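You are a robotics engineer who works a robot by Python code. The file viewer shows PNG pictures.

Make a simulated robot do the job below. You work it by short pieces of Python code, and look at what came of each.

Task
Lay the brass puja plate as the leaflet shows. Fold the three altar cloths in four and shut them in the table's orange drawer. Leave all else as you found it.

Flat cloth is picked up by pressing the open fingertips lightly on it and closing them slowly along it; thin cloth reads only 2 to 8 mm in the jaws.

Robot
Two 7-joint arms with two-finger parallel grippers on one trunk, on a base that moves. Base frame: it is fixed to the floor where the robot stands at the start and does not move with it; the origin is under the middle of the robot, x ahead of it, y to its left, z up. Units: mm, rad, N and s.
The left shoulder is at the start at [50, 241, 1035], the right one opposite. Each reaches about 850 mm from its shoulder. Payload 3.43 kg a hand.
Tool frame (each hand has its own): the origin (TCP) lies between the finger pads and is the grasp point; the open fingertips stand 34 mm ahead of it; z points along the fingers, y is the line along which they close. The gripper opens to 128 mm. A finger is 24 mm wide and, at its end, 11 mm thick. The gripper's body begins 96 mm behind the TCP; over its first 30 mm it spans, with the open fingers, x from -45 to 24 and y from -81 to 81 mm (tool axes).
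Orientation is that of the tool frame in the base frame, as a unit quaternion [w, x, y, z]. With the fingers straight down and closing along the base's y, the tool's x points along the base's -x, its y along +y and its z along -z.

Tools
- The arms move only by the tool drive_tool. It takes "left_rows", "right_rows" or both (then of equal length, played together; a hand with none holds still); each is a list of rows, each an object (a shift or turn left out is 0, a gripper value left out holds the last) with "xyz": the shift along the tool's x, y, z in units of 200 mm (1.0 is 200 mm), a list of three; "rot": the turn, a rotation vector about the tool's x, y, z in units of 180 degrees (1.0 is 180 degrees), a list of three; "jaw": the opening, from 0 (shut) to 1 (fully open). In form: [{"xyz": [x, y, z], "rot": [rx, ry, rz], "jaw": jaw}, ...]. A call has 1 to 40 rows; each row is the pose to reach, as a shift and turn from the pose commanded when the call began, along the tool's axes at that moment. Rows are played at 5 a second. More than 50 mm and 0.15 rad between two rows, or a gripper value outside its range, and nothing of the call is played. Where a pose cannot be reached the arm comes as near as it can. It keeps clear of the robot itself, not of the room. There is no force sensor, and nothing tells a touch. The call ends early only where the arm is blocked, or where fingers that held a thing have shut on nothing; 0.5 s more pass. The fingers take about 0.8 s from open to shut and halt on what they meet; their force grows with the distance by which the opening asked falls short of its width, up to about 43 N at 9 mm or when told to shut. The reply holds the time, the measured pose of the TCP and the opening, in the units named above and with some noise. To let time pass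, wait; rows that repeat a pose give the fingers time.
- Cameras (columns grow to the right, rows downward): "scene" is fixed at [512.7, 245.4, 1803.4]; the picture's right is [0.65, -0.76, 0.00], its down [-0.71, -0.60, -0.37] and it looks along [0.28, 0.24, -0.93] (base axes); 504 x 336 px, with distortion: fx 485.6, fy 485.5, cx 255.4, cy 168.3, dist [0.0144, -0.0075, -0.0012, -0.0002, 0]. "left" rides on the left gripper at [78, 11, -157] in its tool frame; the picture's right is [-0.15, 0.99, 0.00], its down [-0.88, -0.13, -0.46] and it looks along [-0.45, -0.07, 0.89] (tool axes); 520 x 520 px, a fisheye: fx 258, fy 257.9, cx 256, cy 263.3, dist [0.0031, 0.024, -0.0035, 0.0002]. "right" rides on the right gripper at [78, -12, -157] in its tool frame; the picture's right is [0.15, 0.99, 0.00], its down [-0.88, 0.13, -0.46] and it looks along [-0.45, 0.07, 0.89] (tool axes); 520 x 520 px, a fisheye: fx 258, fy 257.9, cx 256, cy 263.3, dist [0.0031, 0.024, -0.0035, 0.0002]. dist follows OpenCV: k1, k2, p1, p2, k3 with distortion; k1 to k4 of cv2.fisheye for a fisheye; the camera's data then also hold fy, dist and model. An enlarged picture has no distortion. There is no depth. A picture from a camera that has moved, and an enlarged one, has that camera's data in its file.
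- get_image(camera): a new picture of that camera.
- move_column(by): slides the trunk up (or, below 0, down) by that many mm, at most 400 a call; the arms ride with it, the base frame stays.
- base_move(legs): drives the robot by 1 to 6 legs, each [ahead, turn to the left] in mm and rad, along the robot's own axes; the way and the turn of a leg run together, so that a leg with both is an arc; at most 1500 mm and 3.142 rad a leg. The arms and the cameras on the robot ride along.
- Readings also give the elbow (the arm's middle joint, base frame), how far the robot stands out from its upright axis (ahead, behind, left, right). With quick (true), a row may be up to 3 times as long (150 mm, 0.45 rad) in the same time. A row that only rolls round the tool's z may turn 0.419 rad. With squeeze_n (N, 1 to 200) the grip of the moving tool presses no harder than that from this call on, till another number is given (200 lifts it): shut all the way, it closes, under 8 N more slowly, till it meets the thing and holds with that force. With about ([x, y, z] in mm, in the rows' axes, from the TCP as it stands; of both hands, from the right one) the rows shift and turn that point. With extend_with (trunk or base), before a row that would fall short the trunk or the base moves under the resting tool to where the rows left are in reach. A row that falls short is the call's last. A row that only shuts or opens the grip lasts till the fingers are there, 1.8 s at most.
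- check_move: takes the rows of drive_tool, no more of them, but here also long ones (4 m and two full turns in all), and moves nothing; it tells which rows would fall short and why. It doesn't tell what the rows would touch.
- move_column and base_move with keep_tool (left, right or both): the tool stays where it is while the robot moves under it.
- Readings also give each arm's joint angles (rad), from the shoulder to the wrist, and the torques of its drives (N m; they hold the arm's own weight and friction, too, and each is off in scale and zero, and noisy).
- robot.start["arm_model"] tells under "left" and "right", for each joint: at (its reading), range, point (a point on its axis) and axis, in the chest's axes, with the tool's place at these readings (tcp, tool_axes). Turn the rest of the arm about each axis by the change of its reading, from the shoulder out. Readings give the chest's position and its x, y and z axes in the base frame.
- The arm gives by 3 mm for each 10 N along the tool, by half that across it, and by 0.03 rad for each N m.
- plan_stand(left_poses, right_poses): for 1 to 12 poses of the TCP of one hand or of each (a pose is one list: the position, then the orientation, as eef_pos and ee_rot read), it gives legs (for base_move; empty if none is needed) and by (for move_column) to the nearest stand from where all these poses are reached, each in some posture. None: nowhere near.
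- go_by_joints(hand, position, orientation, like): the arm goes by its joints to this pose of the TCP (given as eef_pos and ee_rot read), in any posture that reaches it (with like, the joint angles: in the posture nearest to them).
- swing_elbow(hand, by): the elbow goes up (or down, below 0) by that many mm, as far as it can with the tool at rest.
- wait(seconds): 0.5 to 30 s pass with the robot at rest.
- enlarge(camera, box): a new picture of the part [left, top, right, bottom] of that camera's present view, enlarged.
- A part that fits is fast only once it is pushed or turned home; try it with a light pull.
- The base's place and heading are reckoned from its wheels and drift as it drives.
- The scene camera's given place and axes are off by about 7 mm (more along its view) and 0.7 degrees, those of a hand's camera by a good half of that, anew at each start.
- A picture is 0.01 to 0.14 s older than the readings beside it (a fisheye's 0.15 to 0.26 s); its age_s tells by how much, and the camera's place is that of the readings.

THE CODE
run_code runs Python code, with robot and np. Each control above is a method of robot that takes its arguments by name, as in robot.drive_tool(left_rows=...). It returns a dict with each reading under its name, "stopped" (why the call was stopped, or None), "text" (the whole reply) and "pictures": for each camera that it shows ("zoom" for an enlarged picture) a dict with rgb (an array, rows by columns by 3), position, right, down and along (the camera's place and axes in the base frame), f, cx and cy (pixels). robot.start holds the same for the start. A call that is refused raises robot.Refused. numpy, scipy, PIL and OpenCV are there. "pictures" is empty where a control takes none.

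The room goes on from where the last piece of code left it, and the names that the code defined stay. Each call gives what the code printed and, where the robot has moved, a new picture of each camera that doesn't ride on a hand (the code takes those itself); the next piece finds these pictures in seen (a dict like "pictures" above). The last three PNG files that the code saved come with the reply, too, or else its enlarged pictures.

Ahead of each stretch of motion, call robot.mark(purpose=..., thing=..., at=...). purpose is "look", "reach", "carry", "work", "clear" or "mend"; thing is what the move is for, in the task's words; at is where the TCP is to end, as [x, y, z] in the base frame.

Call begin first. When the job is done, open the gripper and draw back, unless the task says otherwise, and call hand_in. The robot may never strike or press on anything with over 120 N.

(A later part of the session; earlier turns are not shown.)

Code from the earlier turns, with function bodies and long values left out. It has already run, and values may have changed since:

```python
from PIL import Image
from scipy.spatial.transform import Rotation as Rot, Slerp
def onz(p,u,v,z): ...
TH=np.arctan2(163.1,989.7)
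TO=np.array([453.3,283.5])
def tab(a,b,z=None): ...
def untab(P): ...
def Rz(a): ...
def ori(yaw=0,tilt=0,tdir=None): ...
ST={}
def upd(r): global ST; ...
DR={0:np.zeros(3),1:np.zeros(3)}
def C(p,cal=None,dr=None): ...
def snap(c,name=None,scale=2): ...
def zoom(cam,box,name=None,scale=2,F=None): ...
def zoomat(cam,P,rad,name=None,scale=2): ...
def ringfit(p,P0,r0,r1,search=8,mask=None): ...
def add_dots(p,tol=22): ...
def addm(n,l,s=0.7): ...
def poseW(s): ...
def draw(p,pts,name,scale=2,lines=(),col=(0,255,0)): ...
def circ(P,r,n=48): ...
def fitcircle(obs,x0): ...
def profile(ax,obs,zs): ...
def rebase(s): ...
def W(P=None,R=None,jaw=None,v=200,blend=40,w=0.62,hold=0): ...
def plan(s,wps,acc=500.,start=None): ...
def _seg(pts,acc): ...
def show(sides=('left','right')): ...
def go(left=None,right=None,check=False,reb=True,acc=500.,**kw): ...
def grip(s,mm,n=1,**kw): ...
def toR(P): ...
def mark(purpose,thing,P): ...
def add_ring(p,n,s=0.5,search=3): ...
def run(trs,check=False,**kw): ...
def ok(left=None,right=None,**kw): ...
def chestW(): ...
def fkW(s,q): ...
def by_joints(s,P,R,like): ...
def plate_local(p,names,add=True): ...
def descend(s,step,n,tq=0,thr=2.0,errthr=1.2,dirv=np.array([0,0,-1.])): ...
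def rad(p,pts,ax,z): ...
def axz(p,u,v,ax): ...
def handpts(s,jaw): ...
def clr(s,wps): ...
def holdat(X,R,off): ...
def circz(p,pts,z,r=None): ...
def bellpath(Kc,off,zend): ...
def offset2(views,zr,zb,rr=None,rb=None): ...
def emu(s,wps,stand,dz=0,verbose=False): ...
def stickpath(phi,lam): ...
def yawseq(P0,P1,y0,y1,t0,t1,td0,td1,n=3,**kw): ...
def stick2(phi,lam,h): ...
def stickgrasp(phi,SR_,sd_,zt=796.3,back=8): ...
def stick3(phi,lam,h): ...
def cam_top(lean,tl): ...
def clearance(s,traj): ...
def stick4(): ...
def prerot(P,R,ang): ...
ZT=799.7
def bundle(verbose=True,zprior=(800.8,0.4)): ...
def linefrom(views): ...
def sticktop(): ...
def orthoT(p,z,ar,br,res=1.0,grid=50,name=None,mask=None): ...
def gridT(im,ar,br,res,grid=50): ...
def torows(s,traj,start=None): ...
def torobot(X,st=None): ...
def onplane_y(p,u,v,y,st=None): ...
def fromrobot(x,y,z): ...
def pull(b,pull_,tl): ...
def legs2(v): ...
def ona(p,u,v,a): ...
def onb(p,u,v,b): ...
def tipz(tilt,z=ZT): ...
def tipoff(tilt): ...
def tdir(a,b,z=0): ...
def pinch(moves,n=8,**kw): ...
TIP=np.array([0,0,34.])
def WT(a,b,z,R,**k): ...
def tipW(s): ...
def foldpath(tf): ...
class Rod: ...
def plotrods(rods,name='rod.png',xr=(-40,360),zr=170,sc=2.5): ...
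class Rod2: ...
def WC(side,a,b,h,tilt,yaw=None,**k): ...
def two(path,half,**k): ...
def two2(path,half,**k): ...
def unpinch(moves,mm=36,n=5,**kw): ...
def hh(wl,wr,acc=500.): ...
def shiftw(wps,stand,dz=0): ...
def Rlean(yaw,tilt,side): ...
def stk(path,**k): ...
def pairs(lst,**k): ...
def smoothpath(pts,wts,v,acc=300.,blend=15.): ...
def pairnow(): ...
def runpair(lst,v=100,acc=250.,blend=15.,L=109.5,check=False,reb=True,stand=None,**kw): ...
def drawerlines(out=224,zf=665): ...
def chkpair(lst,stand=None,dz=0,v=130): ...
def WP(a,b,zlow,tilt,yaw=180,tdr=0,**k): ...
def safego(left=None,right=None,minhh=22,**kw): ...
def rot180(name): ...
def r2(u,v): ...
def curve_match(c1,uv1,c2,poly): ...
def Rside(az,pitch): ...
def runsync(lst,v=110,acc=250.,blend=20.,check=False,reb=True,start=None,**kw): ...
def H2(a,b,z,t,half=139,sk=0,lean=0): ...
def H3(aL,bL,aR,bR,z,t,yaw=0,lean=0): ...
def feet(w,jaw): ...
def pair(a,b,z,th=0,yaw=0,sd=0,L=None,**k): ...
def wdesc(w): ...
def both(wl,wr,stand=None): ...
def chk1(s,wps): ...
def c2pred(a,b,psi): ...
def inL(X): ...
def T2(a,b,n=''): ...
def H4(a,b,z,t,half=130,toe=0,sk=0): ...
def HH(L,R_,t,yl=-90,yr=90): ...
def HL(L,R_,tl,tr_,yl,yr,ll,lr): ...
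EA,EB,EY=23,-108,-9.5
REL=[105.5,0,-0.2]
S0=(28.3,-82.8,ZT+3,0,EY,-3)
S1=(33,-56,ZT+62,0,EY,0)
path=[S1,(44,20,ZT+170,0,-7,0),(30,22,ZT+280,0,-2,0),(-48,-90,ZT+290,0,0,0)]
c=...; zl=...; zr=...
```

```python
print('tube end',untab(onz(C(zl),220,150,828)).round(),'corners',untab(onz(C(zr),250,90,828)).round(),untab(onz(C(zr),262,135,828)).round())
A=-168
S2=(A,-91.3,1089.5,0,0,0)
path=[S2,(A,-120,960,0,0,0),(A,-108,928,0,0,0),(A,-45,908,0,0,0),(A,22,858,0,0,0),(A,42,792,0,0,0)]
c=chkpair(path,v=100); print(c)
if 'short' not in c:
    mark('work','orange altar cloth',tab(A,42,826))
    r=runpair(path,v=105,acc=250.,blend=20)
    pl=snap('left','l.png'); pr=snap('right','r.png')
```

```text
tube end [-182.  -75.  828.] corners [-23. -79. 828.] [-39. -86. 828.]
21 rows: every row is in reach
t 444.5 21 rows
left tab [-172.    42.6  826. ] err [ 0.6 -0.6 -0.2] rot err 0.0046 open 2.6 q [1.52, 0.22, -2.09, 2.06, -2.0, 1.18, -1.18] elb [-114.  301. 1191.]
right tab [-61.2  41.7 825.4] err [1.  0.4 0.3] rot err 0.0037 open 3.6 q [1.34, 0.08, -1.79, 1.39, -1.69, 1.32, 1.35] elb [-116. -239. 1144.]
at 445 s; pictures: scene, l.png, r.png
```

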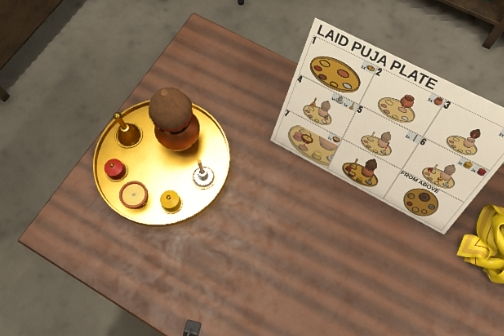

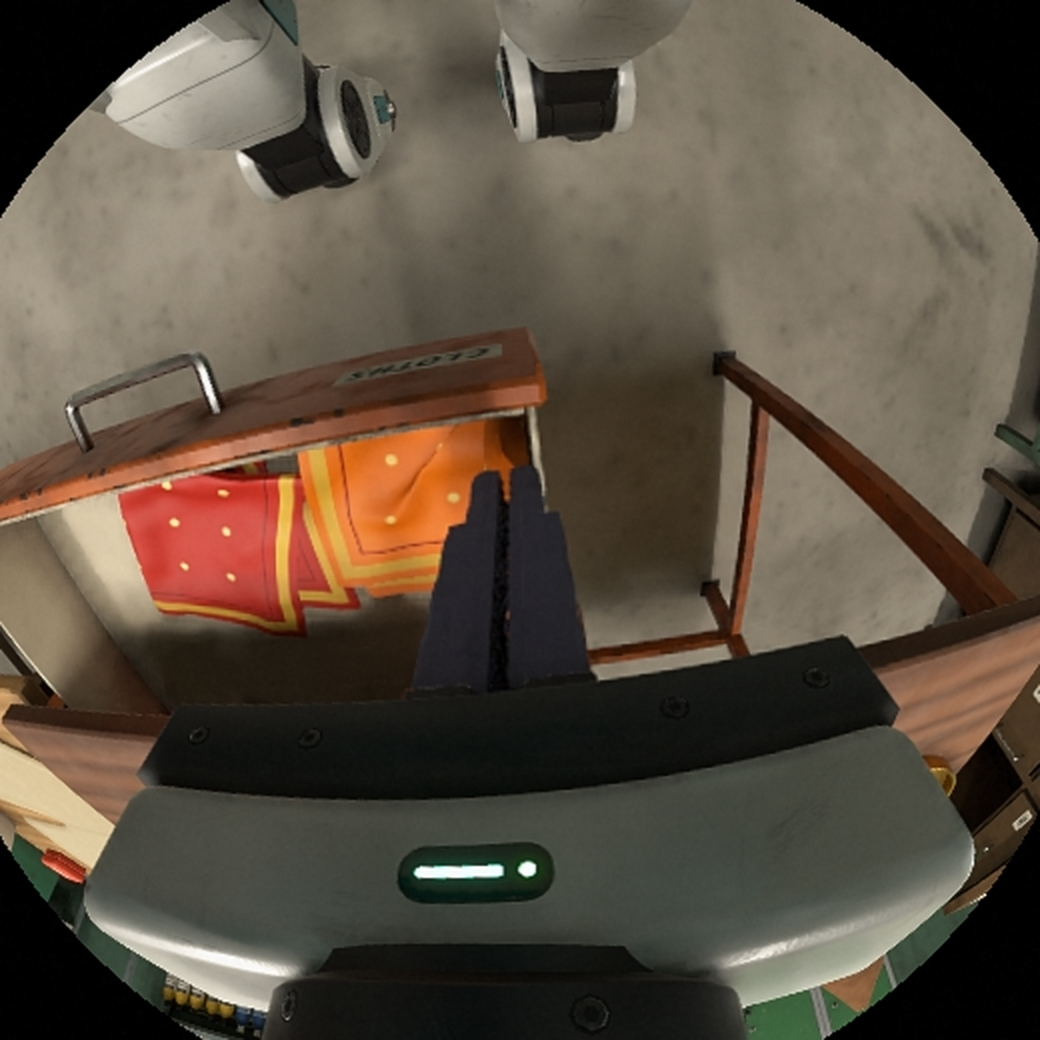

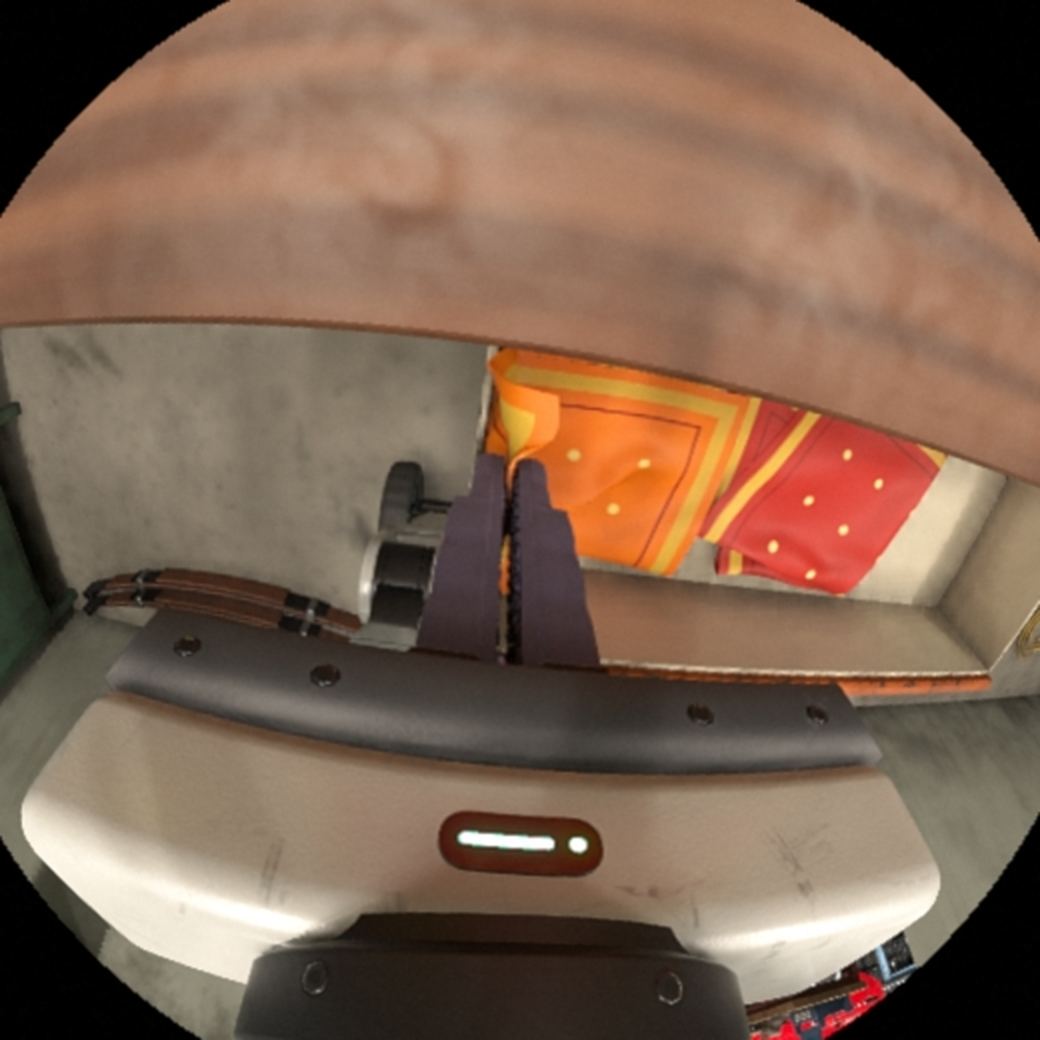

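```python
zl=zoom('left',[120,180,290,350]); zr=zoom('right',[240,150,410,320],'zr.png')
a=orthoT(zl,667,(-215,15),(-190,70),0.4,20); b=orthoT(zr,667,(-215,15),(-190,70),0.4,20)
Image.fromarray(np.hstack([a,b])).save('o.png')
```

```text
at 445 s; pictures: zr.png, o.png
```

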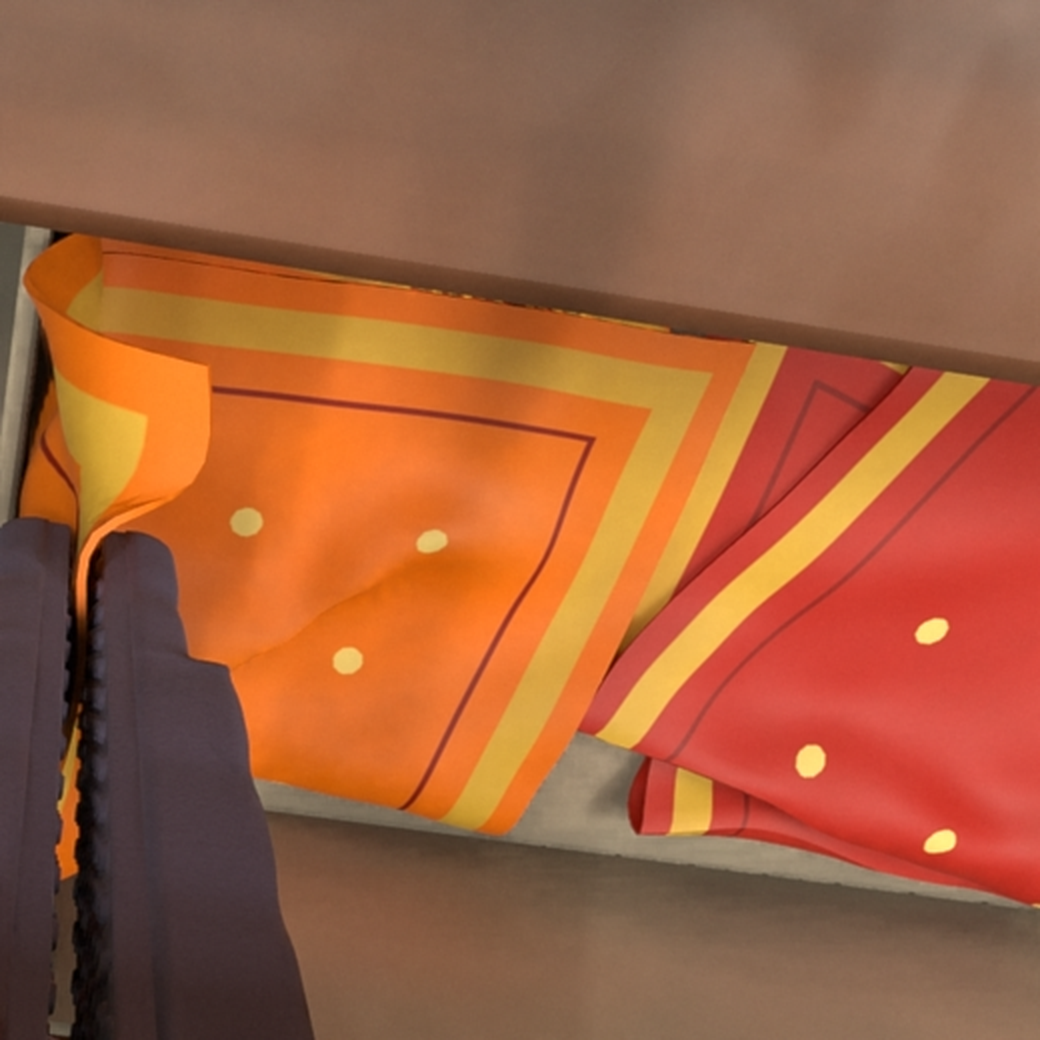

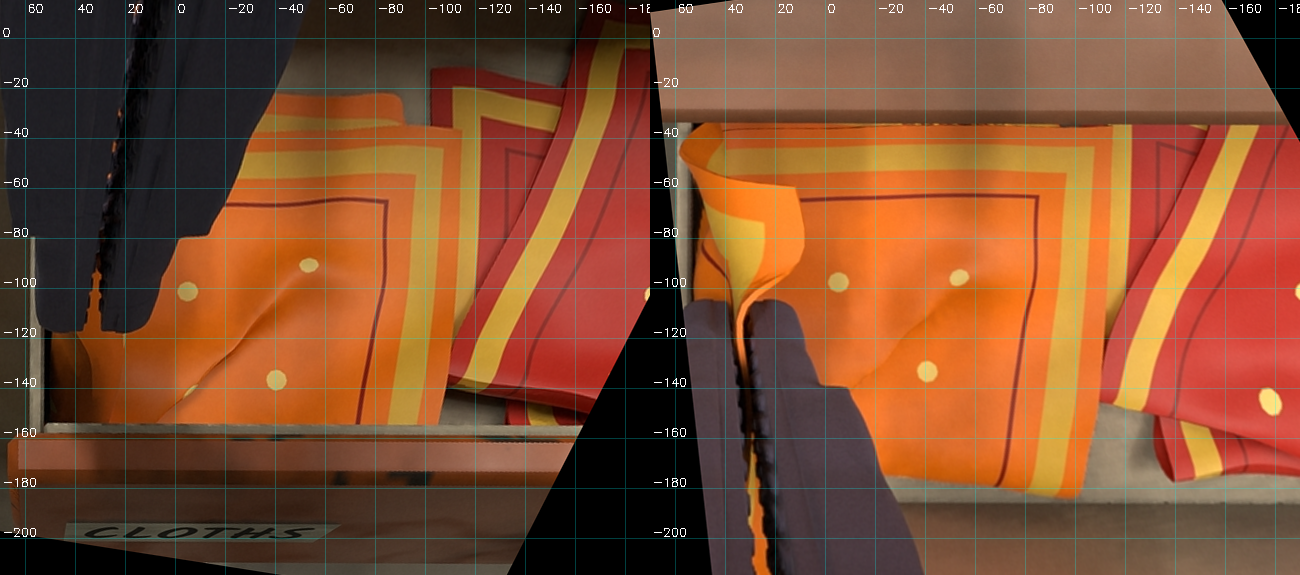

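```python
def pairT(a,b,z,yaw,sd,tl,tr_,dzr=0):
    G=Rz(np.radians(yaw))@Rot.from_rotvec(-tdir(1,0)*np.radians(sd)).as_matrix()
    X=tab(a,b,z); Y=X+G@tdir(REL[0],REL[1],REL[2]+dzr)
    return (tuple(untab(X)),G@ori(0,tl,0),tuple(untab(Y)),G@ori(180,-tr_,0))
p=[pairT(-166,2,757,-1,-3,3.5,5.5),pairT(-166,-37,708,-3,-8,3,6),pairT(-166,-50,686,-4,-10,3,6,-2)]
# nearest approach of the left hand to the drawer's front wall
for q in p:
    X=np.array([untab(x) for x in holdat(tab(*q[0]),q[1],TIP)+handpts('left',0.5)@q[1].T]); m=X[:,2]<768
    print('left min a below wall top',X[m,0].min().round(1) if m.any() else None)
if runsync(p,v=80,check=True):
    mark('work','orange altar cloth',tab(-168,-56,720))
    r=runsync(p,v=80,blend=15)
    pl=snap('left','l.png'); pr=snap('right','r.png')
```

```text
left min a below wall top -178.7
left min a below wall top -183.7
left min a below wall top -184.8
span 105..106 hands 36 {'left': {}, 'right': {'table': 37.7}}
12 rows; every row is in reach
span 105..106 hands 36 {'left': {}, 'right': {'table': 37.7}}
12 rows; every row is in reach
t 447.5 12 rows
left tab [-167.6  -56.2  719. ] err [-0.7  0.3  0.4] rot err 0.0073 open 2.6 q [1.19, -0.23, -2.1, 1.35, -1.92, 1.27, -1.44] elb [-146.  163. 1096.]
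right tab [-56.9 -63.  717. ] err [-0.7 -0.2  0.1] rot err 0.0067 open 3.6 q [1.13, 0.42, -1.82, 1.42, -1.76, 0.99, 1.12] elb [-156. -341. 1089.]
at 447 s; pictures: scene, l.png, r.png
```

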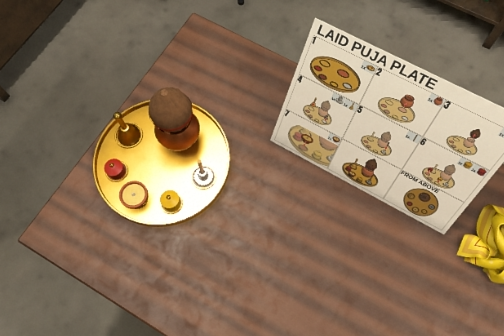

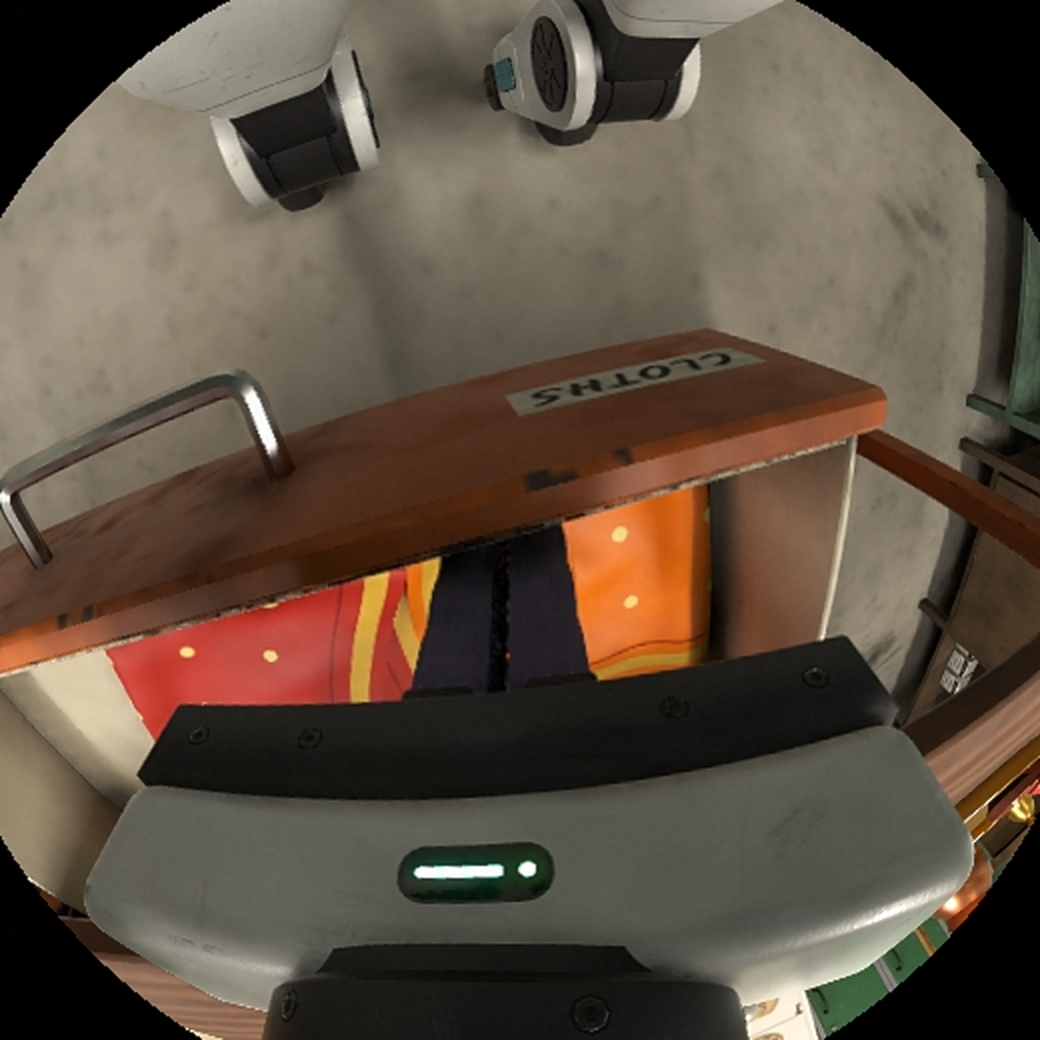

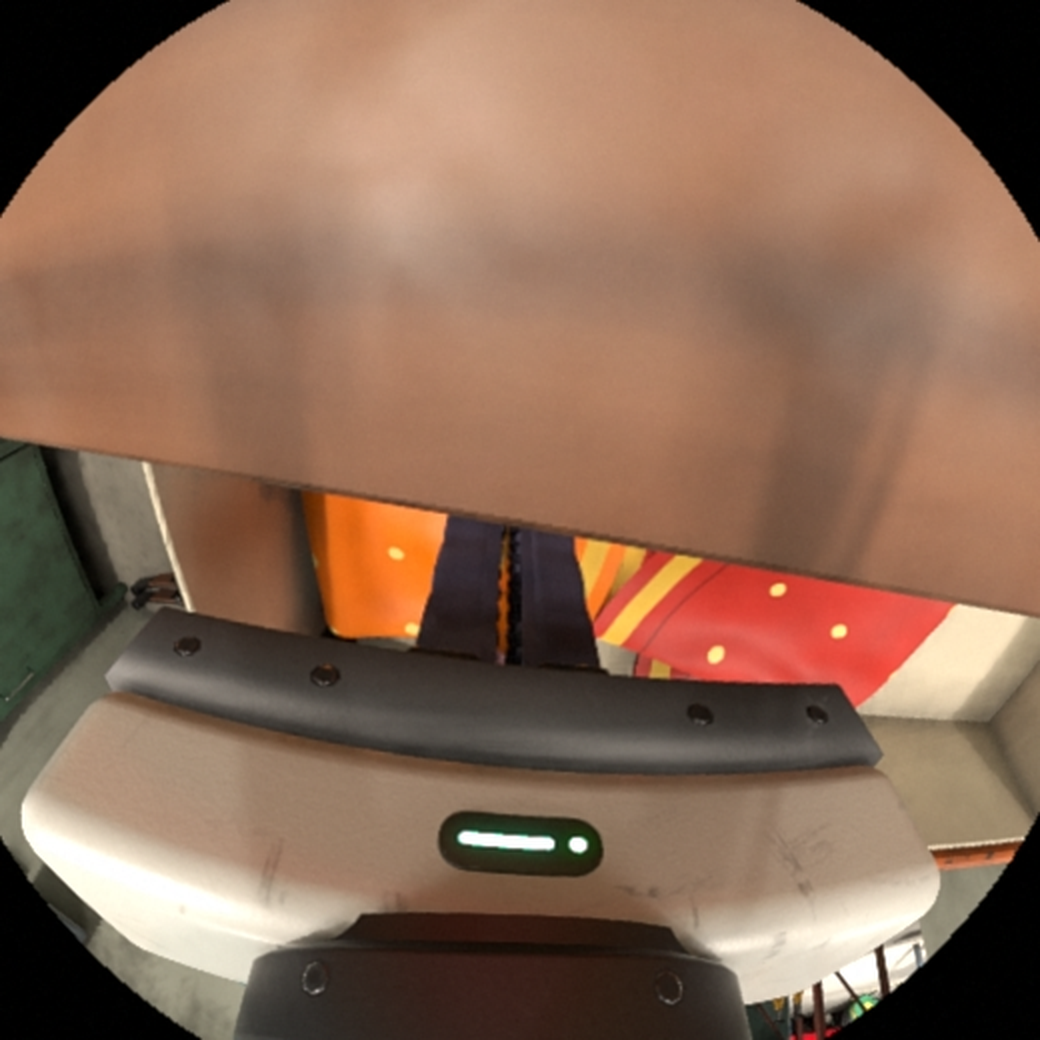

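```python
rebase('left'); rebase('right')
keys=[(-166,-50,686,-4,-10,3),(-166,-54,685,-4,-9,14),(-165.5,-62,685,-3,-7,28),(-165,-72,685,-2,-5,44),(-165,-84,685,-1,-3,58),(-165,-94,686,0,-2,64),(-165,-102,690,0,-1,64),(-164,-107,706,0,0,64),(-163,-104,735,0,0,64),(-162,-96,770,0,0,64),(-160,-84,805,0,0,60),(-158,-72,835,0,0,56),(-157,-64,852,0,0,52),(-157,-62,856,0,0,50)]
trs={'left':[],'right':[]}
for a,b,z,yw,sd,j in keys[1:]:
    q=pairT(a,b,z,yw,sd,3,6,-2)
    trs['left'].append((holdat(tab(*q[0]),q[1],TIP),q[1],j/128)); trs['right'].append((holdat(tab(*q[2]),q[3],TIP),q[3],j/128))
mark('clear','orange altar cloth',trs['left'][-1][0])
r=run(trs,True)
if 'short' not in r['text']:
    run(trs)
    zl=zoom('left',[150,150,370,370],'zl.png'); zr=zoom('right',[140,120,380,360],'zr.png')
    a=orthoT(zl,672,(-215,15),(-190,70),0.4,20); b=orthoT(zr,672,(-215,15),(-190,70),0.4,20)
    Image.fromarray(np.hstack([a,b])).save('o.png')
```

```text
13 rows; every row is in reach
t 450.7 13 rows
left tab [-159.2  -62.7  890.5] err [ 0.3  0.7 -0.5] rot err 0.0023 open 49.2 q [1.5, -0.02, -1.8, 1.79, -1.75, 1.38, -1.31] elb [-110.  223. 1190.]
right tab [-47.6 -63.  888.3] err [-0.5  0.9 -0.7] rot err 0.0088 open 51.6 q [1.47, 0.42, -1.74, 1.65, -1.58, 1.4, 1.24] elb [-127. -340. 1185.]
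at 451 s; pictures: scene, zl.png, zr.png, o.png
```

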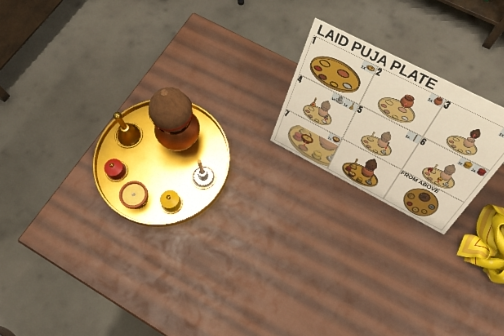

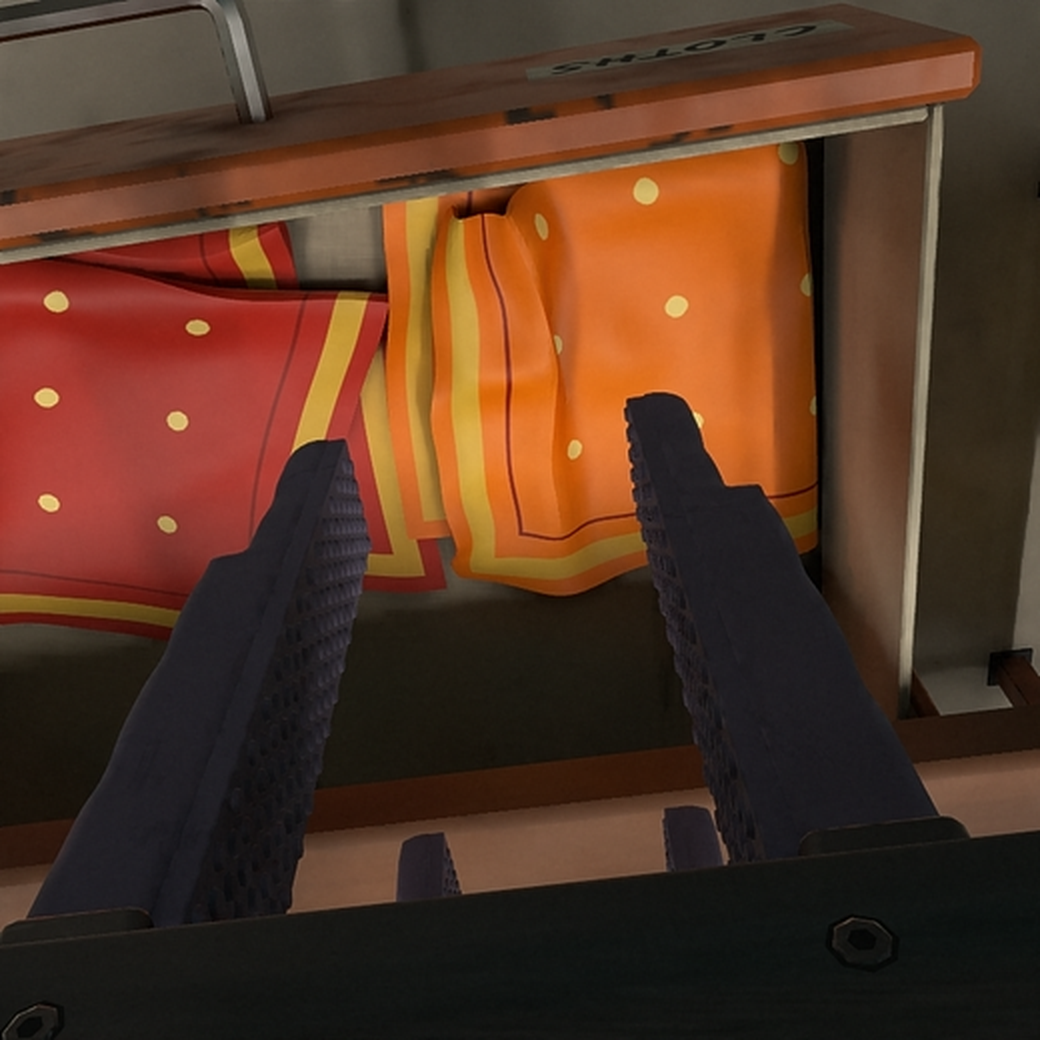

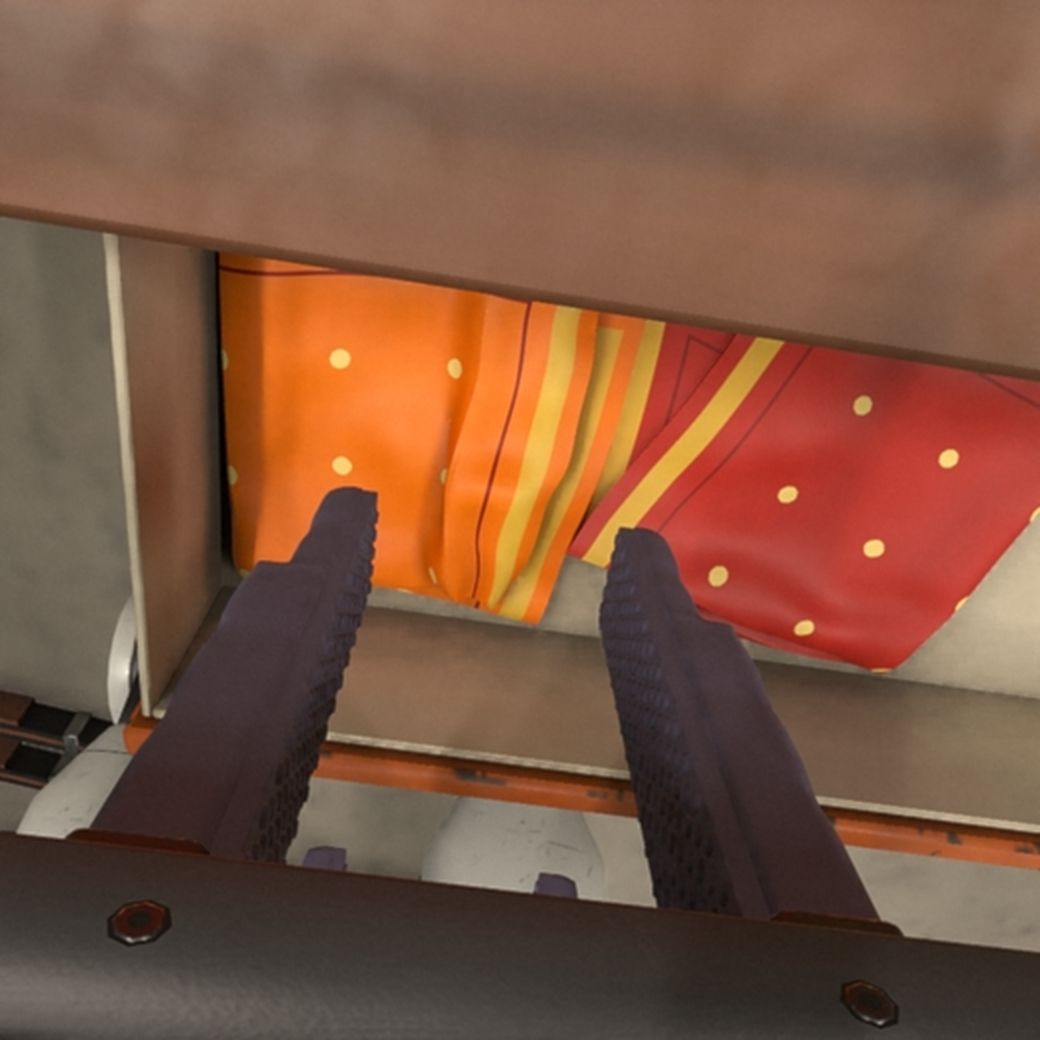

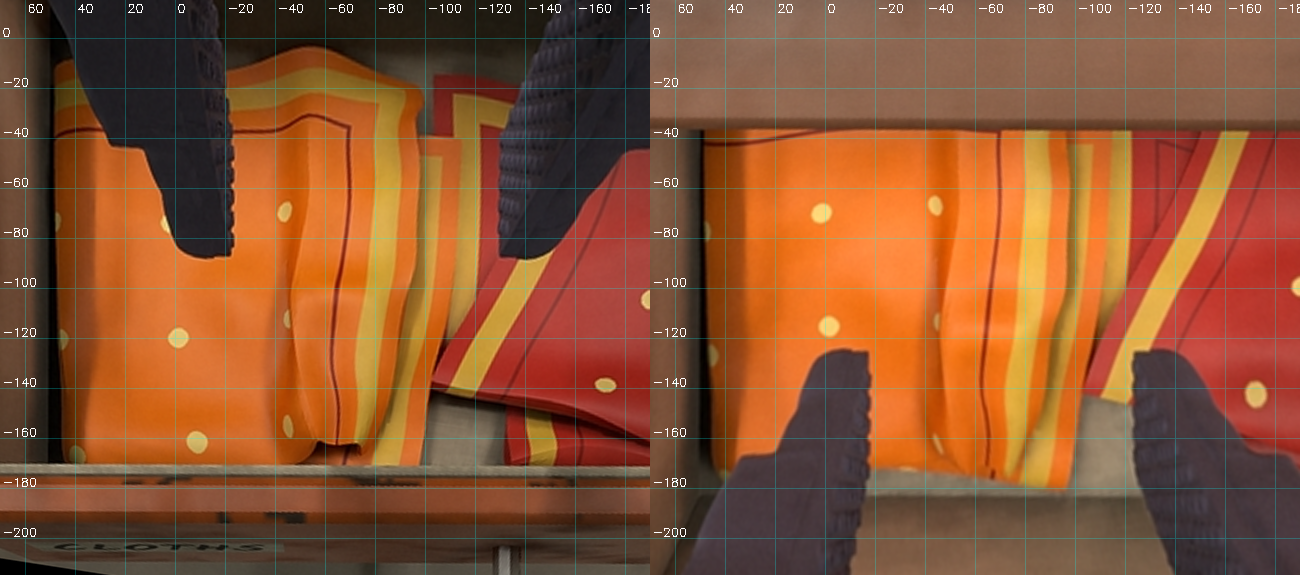

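```python
print(ST['text'][-900:])
pl=snap('left','l.png'); pr=snap('right','r.png')
orthoT(pl,0,(-750,250),(-750,650),1.4,100,'o.png');
```

```text
[313.5, 194.4, 890.5]
left_ee_rot: [0.027, -0.078, 0.997, 0.002]
left_opening: 49.2
left_joint angles: [1.496, -0.021, -1.799, 1.787, -1.747, 1.381, -1.314]
left_joint torques: [11.52, -1.5, 6.46, 0.84, 0.02, -0.01, 0.11]
left_elbow: [308.0, 486.0, 1190.0]
right_eef_pos: [423.7, 211.6, 888.3]
right_ee_rot: [0.0, 0.996, 0.077, -0.052]
right_opening: 51.6
right_joint angles: [1.471, 0.419, -1.74, 1.648, -1.576, 1.395, 1.241]
right_joint torques: [13.35, 0.44, 6.08, 1.08, 0.08, -0.08, 0.09]
right_elbow: [383.0, -73.0, 1185.0]
left joints allow a turn about the tool's z of: [1.571, -4.538]
right joints allow a turn about the tool's z of: [1.745, -4.189]
trunk travel left (down, up): [-389.0, 12.0]
robot x, y, heading: [-4.7, 215.5, 0.163]
stands out: [540.0, 280.0, 290.0, 410.0]
chest position: [-9.6, 214.6, 1217.3]
chest axes: [[0.9862, 0.1657, 0.0], [-0.1657, 0.9862, 0.0], [0.0, 0.0, 1.0]]
at 451 s; pictures: l.png, r.png, o.png
```

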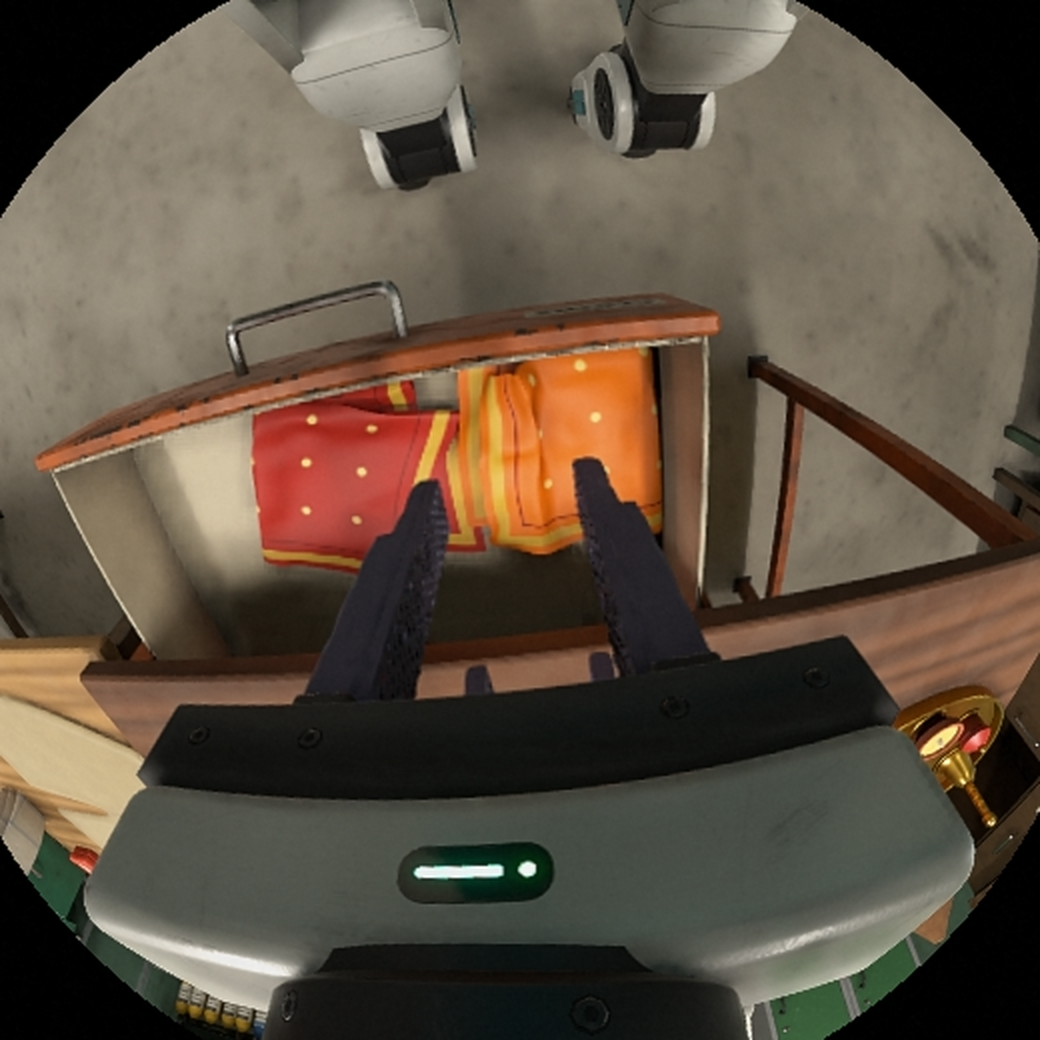

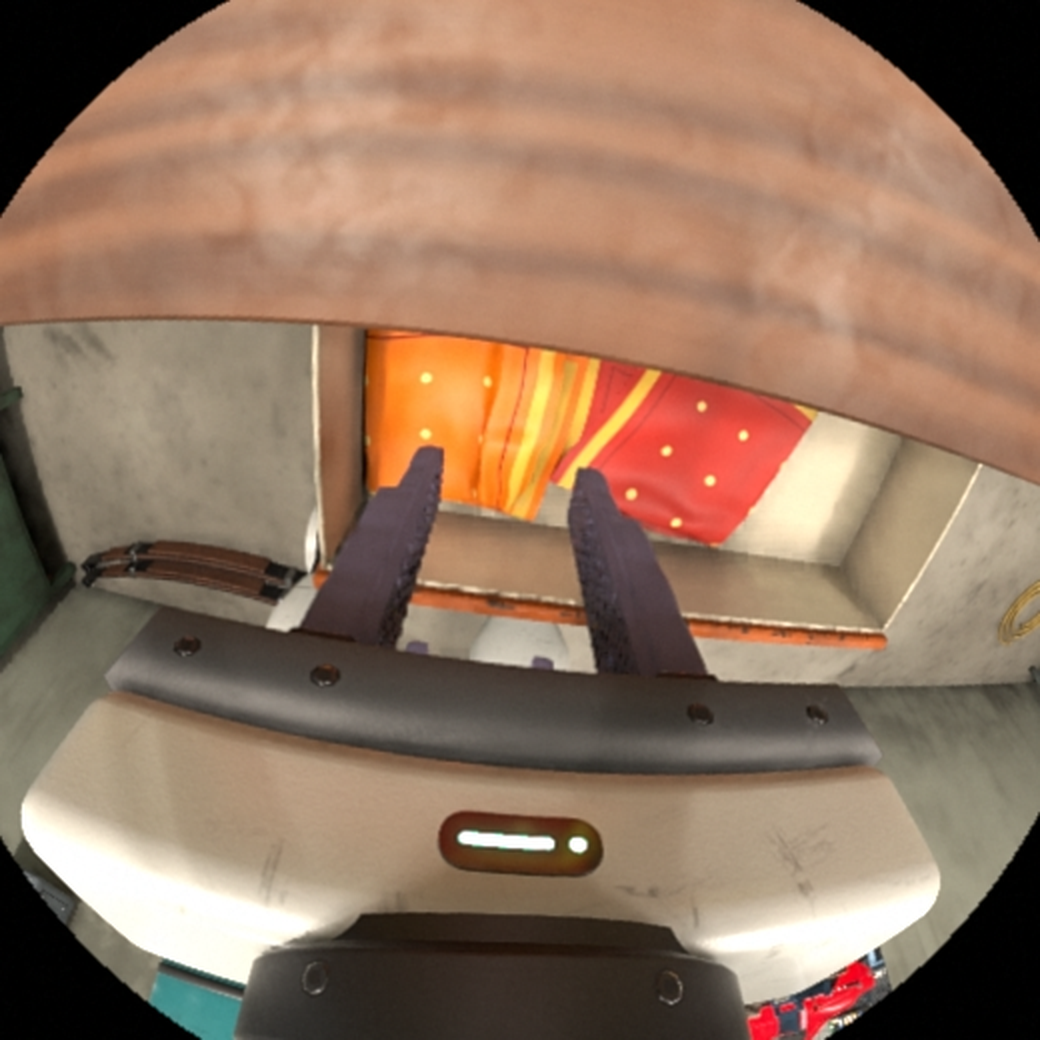

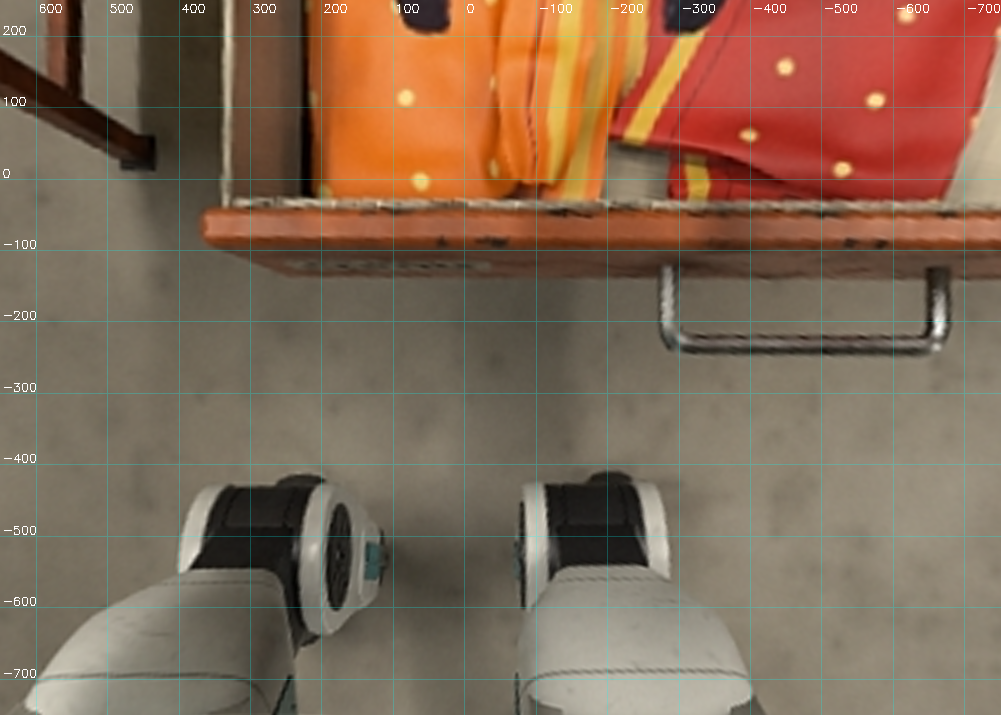

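```python
zl=zoom('left',[110,170,270,330],'zl.png')
orthoT(zl,667,(-200,40),(-330,-70),0.3,20,'o.png')
def WQ(a,b,zlow,yaw,tilt,**k):
    """near edge of the tips at (a,b,zlow); fingers lean away from the tool's -x side"""
    R=ori(yaw,tilt,yaw+180); return W(holdat(tab(a,b,zlow),R,np.array([-12,0,34.])),R,**k)
def drawer_clear(s,wps):
    rebase(s); tr=plan(s,wps); worst={}
    for k,(P,R,j) in enumerate(tr):
        X=P+handpts(s,j)@R.T; a=(X[:,:2]-TO)@[np.cos(TH),np.sin(TH)]; b=(X[:,:2]-TO)@[-np.sin(TH),np.cos(TH)]; z=X[:,2]
        def box(lo,hi):
            d=np.stack([np.maximum(lo[0]-a,a-hi[0]),np.maximum(lo[1]-b,b-hi[1]),np.maximum(lo[2]-z,z-hi[2])]); return np.linalg.norm(np.clip(d,0,None),axis=0).min()
        for n,(lo,hi) in {'top':((-6,-500,765),(600,500,800)),'front':((-206,-430,640),(-188,68,766)),'lwall':((-200,53,650),(0,58,761)),'rwall':((-200,-421,650),(0,-415,761))}.items():
            d=box(lo,hi)
            if d<worst.get(n,(1e9,))[0]: worst[n]=(round(float(d),1),k)
    return worst
WR=[WQ(-50,-150,800,160,18,jaw=40,v=140,blend=40),WQ(-30,-184,705,158,28,v=120,blend=0)]
WL=[WT(-40,40,915,ori(-20,38,-20),jaw=50,v=220,blend=70),WT(50,50,968,Rside(-48,8),jaw=46,v=200,blend=0)]
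print(hh(WL,WR)); print(drawer_clear('right',WR+[WQ(-27,-185,664,158,28)]),drawer_clear('left',WL))
print(ok(left=WL,right=WR+[WQ(-27,-185,664,158,28)]))
```

```text
[29, 15, 8, 5, 19, 44, 62, 84, 105, 118, 125, 133, 142, 150, 154]
{'top': (3.2, 6), 'front': (41.5, 12), 'lwall': (126.1, 0), 'rwall': (169.4, 12)} {'top': (98.2, 14), 'front': (96.8, 0), 'lwall': (118.6, 1), 'rwall': (338.4, 0)}
15 rows; left hand would fall short: row 10 (row 10: joint 5 at its end (1 is at the shoulder); short by 10.0 mm and 0.105 rad; another posture of the arm reaches the last pose; with extend_with the robot looks for a place from which the rows are in reach)
False
at 451 s; pictures: scene, zl.png, o.png
```

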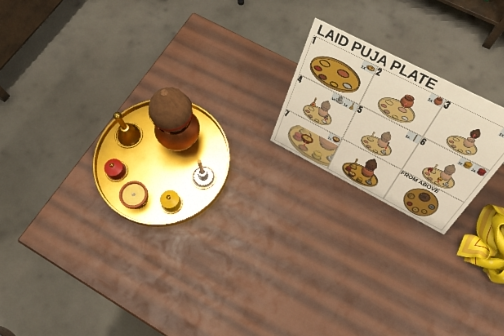

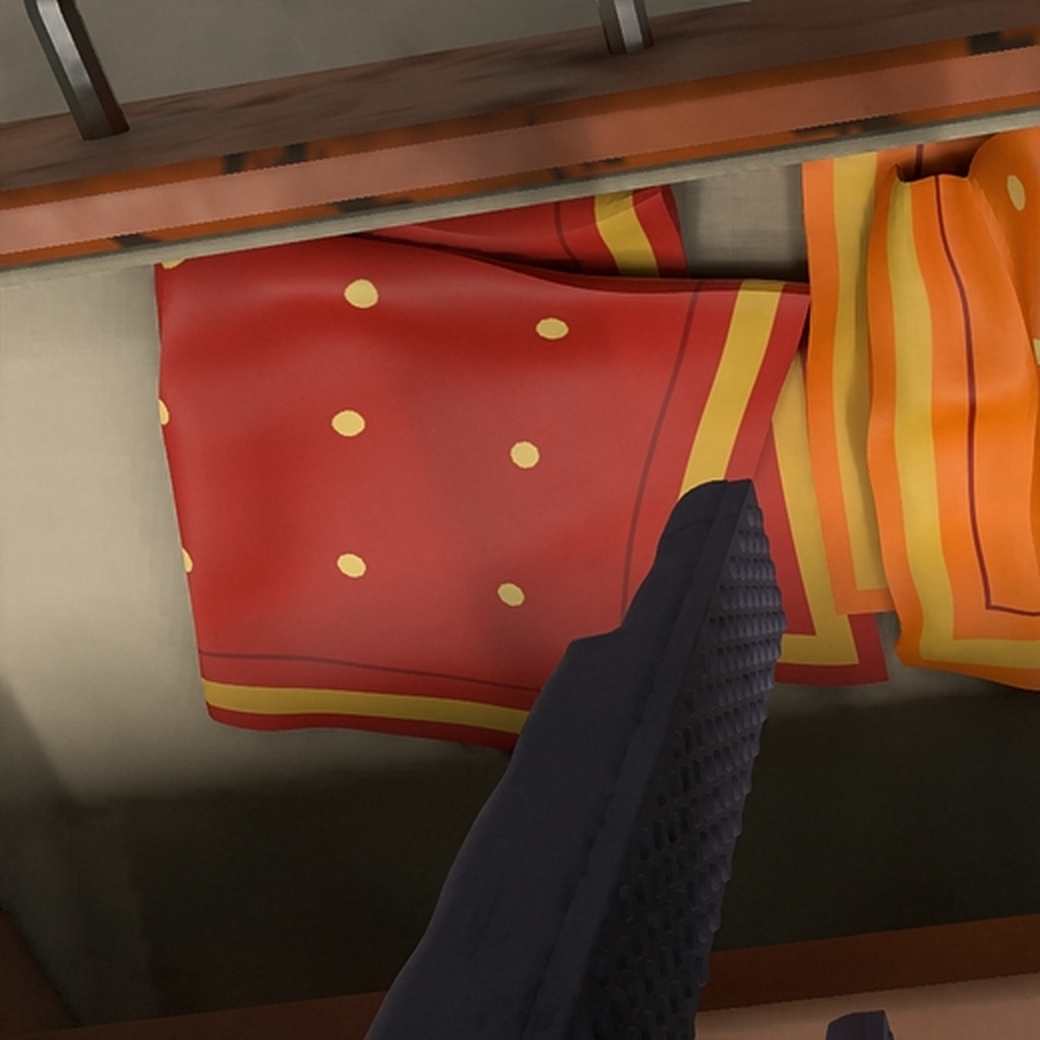

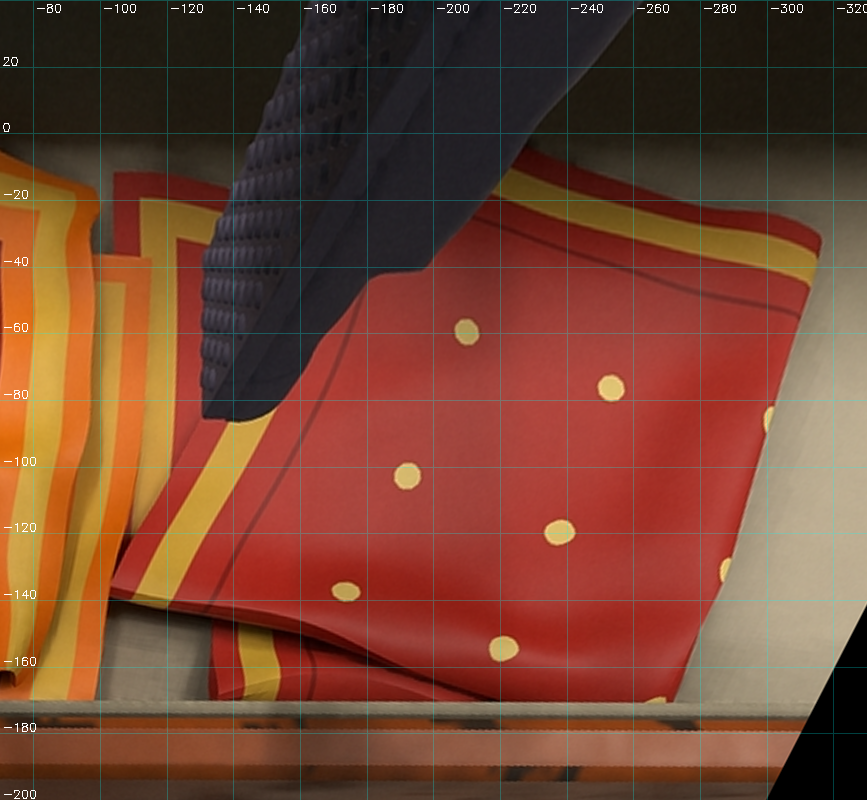

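```python
WL=[WT(-160,45,885,ori(15,3,0),jaw=50,v=230,blend=40,w=1.4),WT(-125,125,915,ori(135,0,0),v=230,blend=40,w=1.45),WT(-45,125,945,ori(250,22,-48),v=230,blend=40,w=1.45),WT(50,60,968,Rside(-48,8),jaw=46,v=200,blend=0,w=1.0)]
WR=[WQ(-62,-120,850,178,7,jaw=44,v=80,blend=25),WQ(-66,-170,790,162,24,jaw=40,v=80,blend=35),WQ(-44,-180,705,158,28,v=80,blend=0)]
print(hh(WL,WR)); print(drawer_clear('right',WR+[WQ(-27,-185,664,158,28)]),drawer_clear('left',WL))
print(ok(left=WL,right=WR))
print(chk1('right',WR+[WQ(-27,-185,664,158,28)]))
```

```text
[28, 12, 10, 21, 44, 50, 63, 75, 94, 134, 136, 153, 163, 173, 180, 191, 202, 194, 183, 175, 168, 166, 164, 164, 165]
{'top': (17.8, 16), 'front': (41.5, 16), 'lwall': (127.1, 16), 'rwall': (169.4, 16)} {'top': (98.2, 24), 'front': (95.9, 0), 'lwall': (112.4, 1), 'rwall': (347.7, 0)}
25 rows; every row is in reach
True
l short: row 6, 7, 8, 9, 10, 11, 12, 13, 14, 15, 16, 17 (row 6: the arm would meet the other arm; short by 4.0 mm and 0. /17
at 451 s; pictures: scene
```

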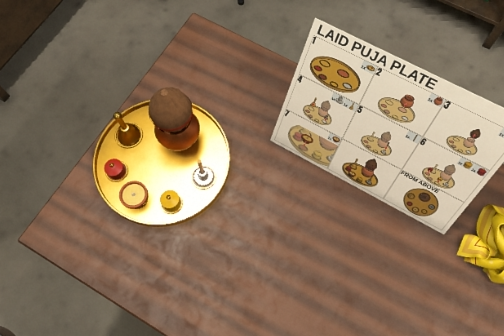

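```python
WL=[WT(-168,55,880,ori(0,3,0),jaw=50,v=230,blend=30,w=1.4),WT(-135,135,915,ori(125,0,0),v=230,blend=40,w=1.5),WT(-45,130,945,ori(248,22,-48),v=230,blend=40,w=1.5),WT(50,60,968,Rside(-48,8),jaw=46,v=200,blend=0,w=1.0)]
WR=[WT(-52,-150,850,ori(180,-4,0),jaw=44,v=110,blend=20),WQ(-68,-176,790,162,24,jaw=40,v=80,blend=35),WQ(-44,-180,705,158,28,v=80,blend=0)]
d=hh(WL,WR); print(d); print(drawer_clear('right',WR))
if min(d)>=28 and ok(left=WL,right=WR):
    mark('mend','red altar cloth',tab(-36,-180,700))
    r=go(left=WL,right=WR,quick=True)
    pr=snap('right','r.png'); zr=zoom('right',[180,150,340,310],'zr.png')
    orthoT(zr,667,(-120,50),(-280,-100),0.2,20,'o.png')
```

```text
[38, 41, 44, 59, 74, 83, 88, 92, 100, 116, 153, 154, 170, 178, 181, 187, 197, 208, 196, 185, 176, 170, 167, 164, 164, 165]
{'top': (20.3, 10), 'front': (48.7, 13), 'lwall': (131.5, 13), 'rwall': (186.9, 13)}
26 rows; every row is in reach
t 456.4 26 rows
left tab [ 27.9  85.5 972.9] err [-0.3 -0.5 -0.2] rot err 0.0047 open 46.3 q [0.32, 0.82, -0.77, 1.99, -2.21, 0.18, 3.01] elb [-335.  466. 1012.]
right tab [ -49.5 -178.3  740.5] err [0.4 0.4 0.2] rot err 0.0071 open 41.8 q [1.16, 0.61, -2.02, 1.87, -2.65, 1.28, 2.08] elb [-178. -395. 1103.]
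at 456 s; pictures: scene, r.png, zr.png, o.png
```

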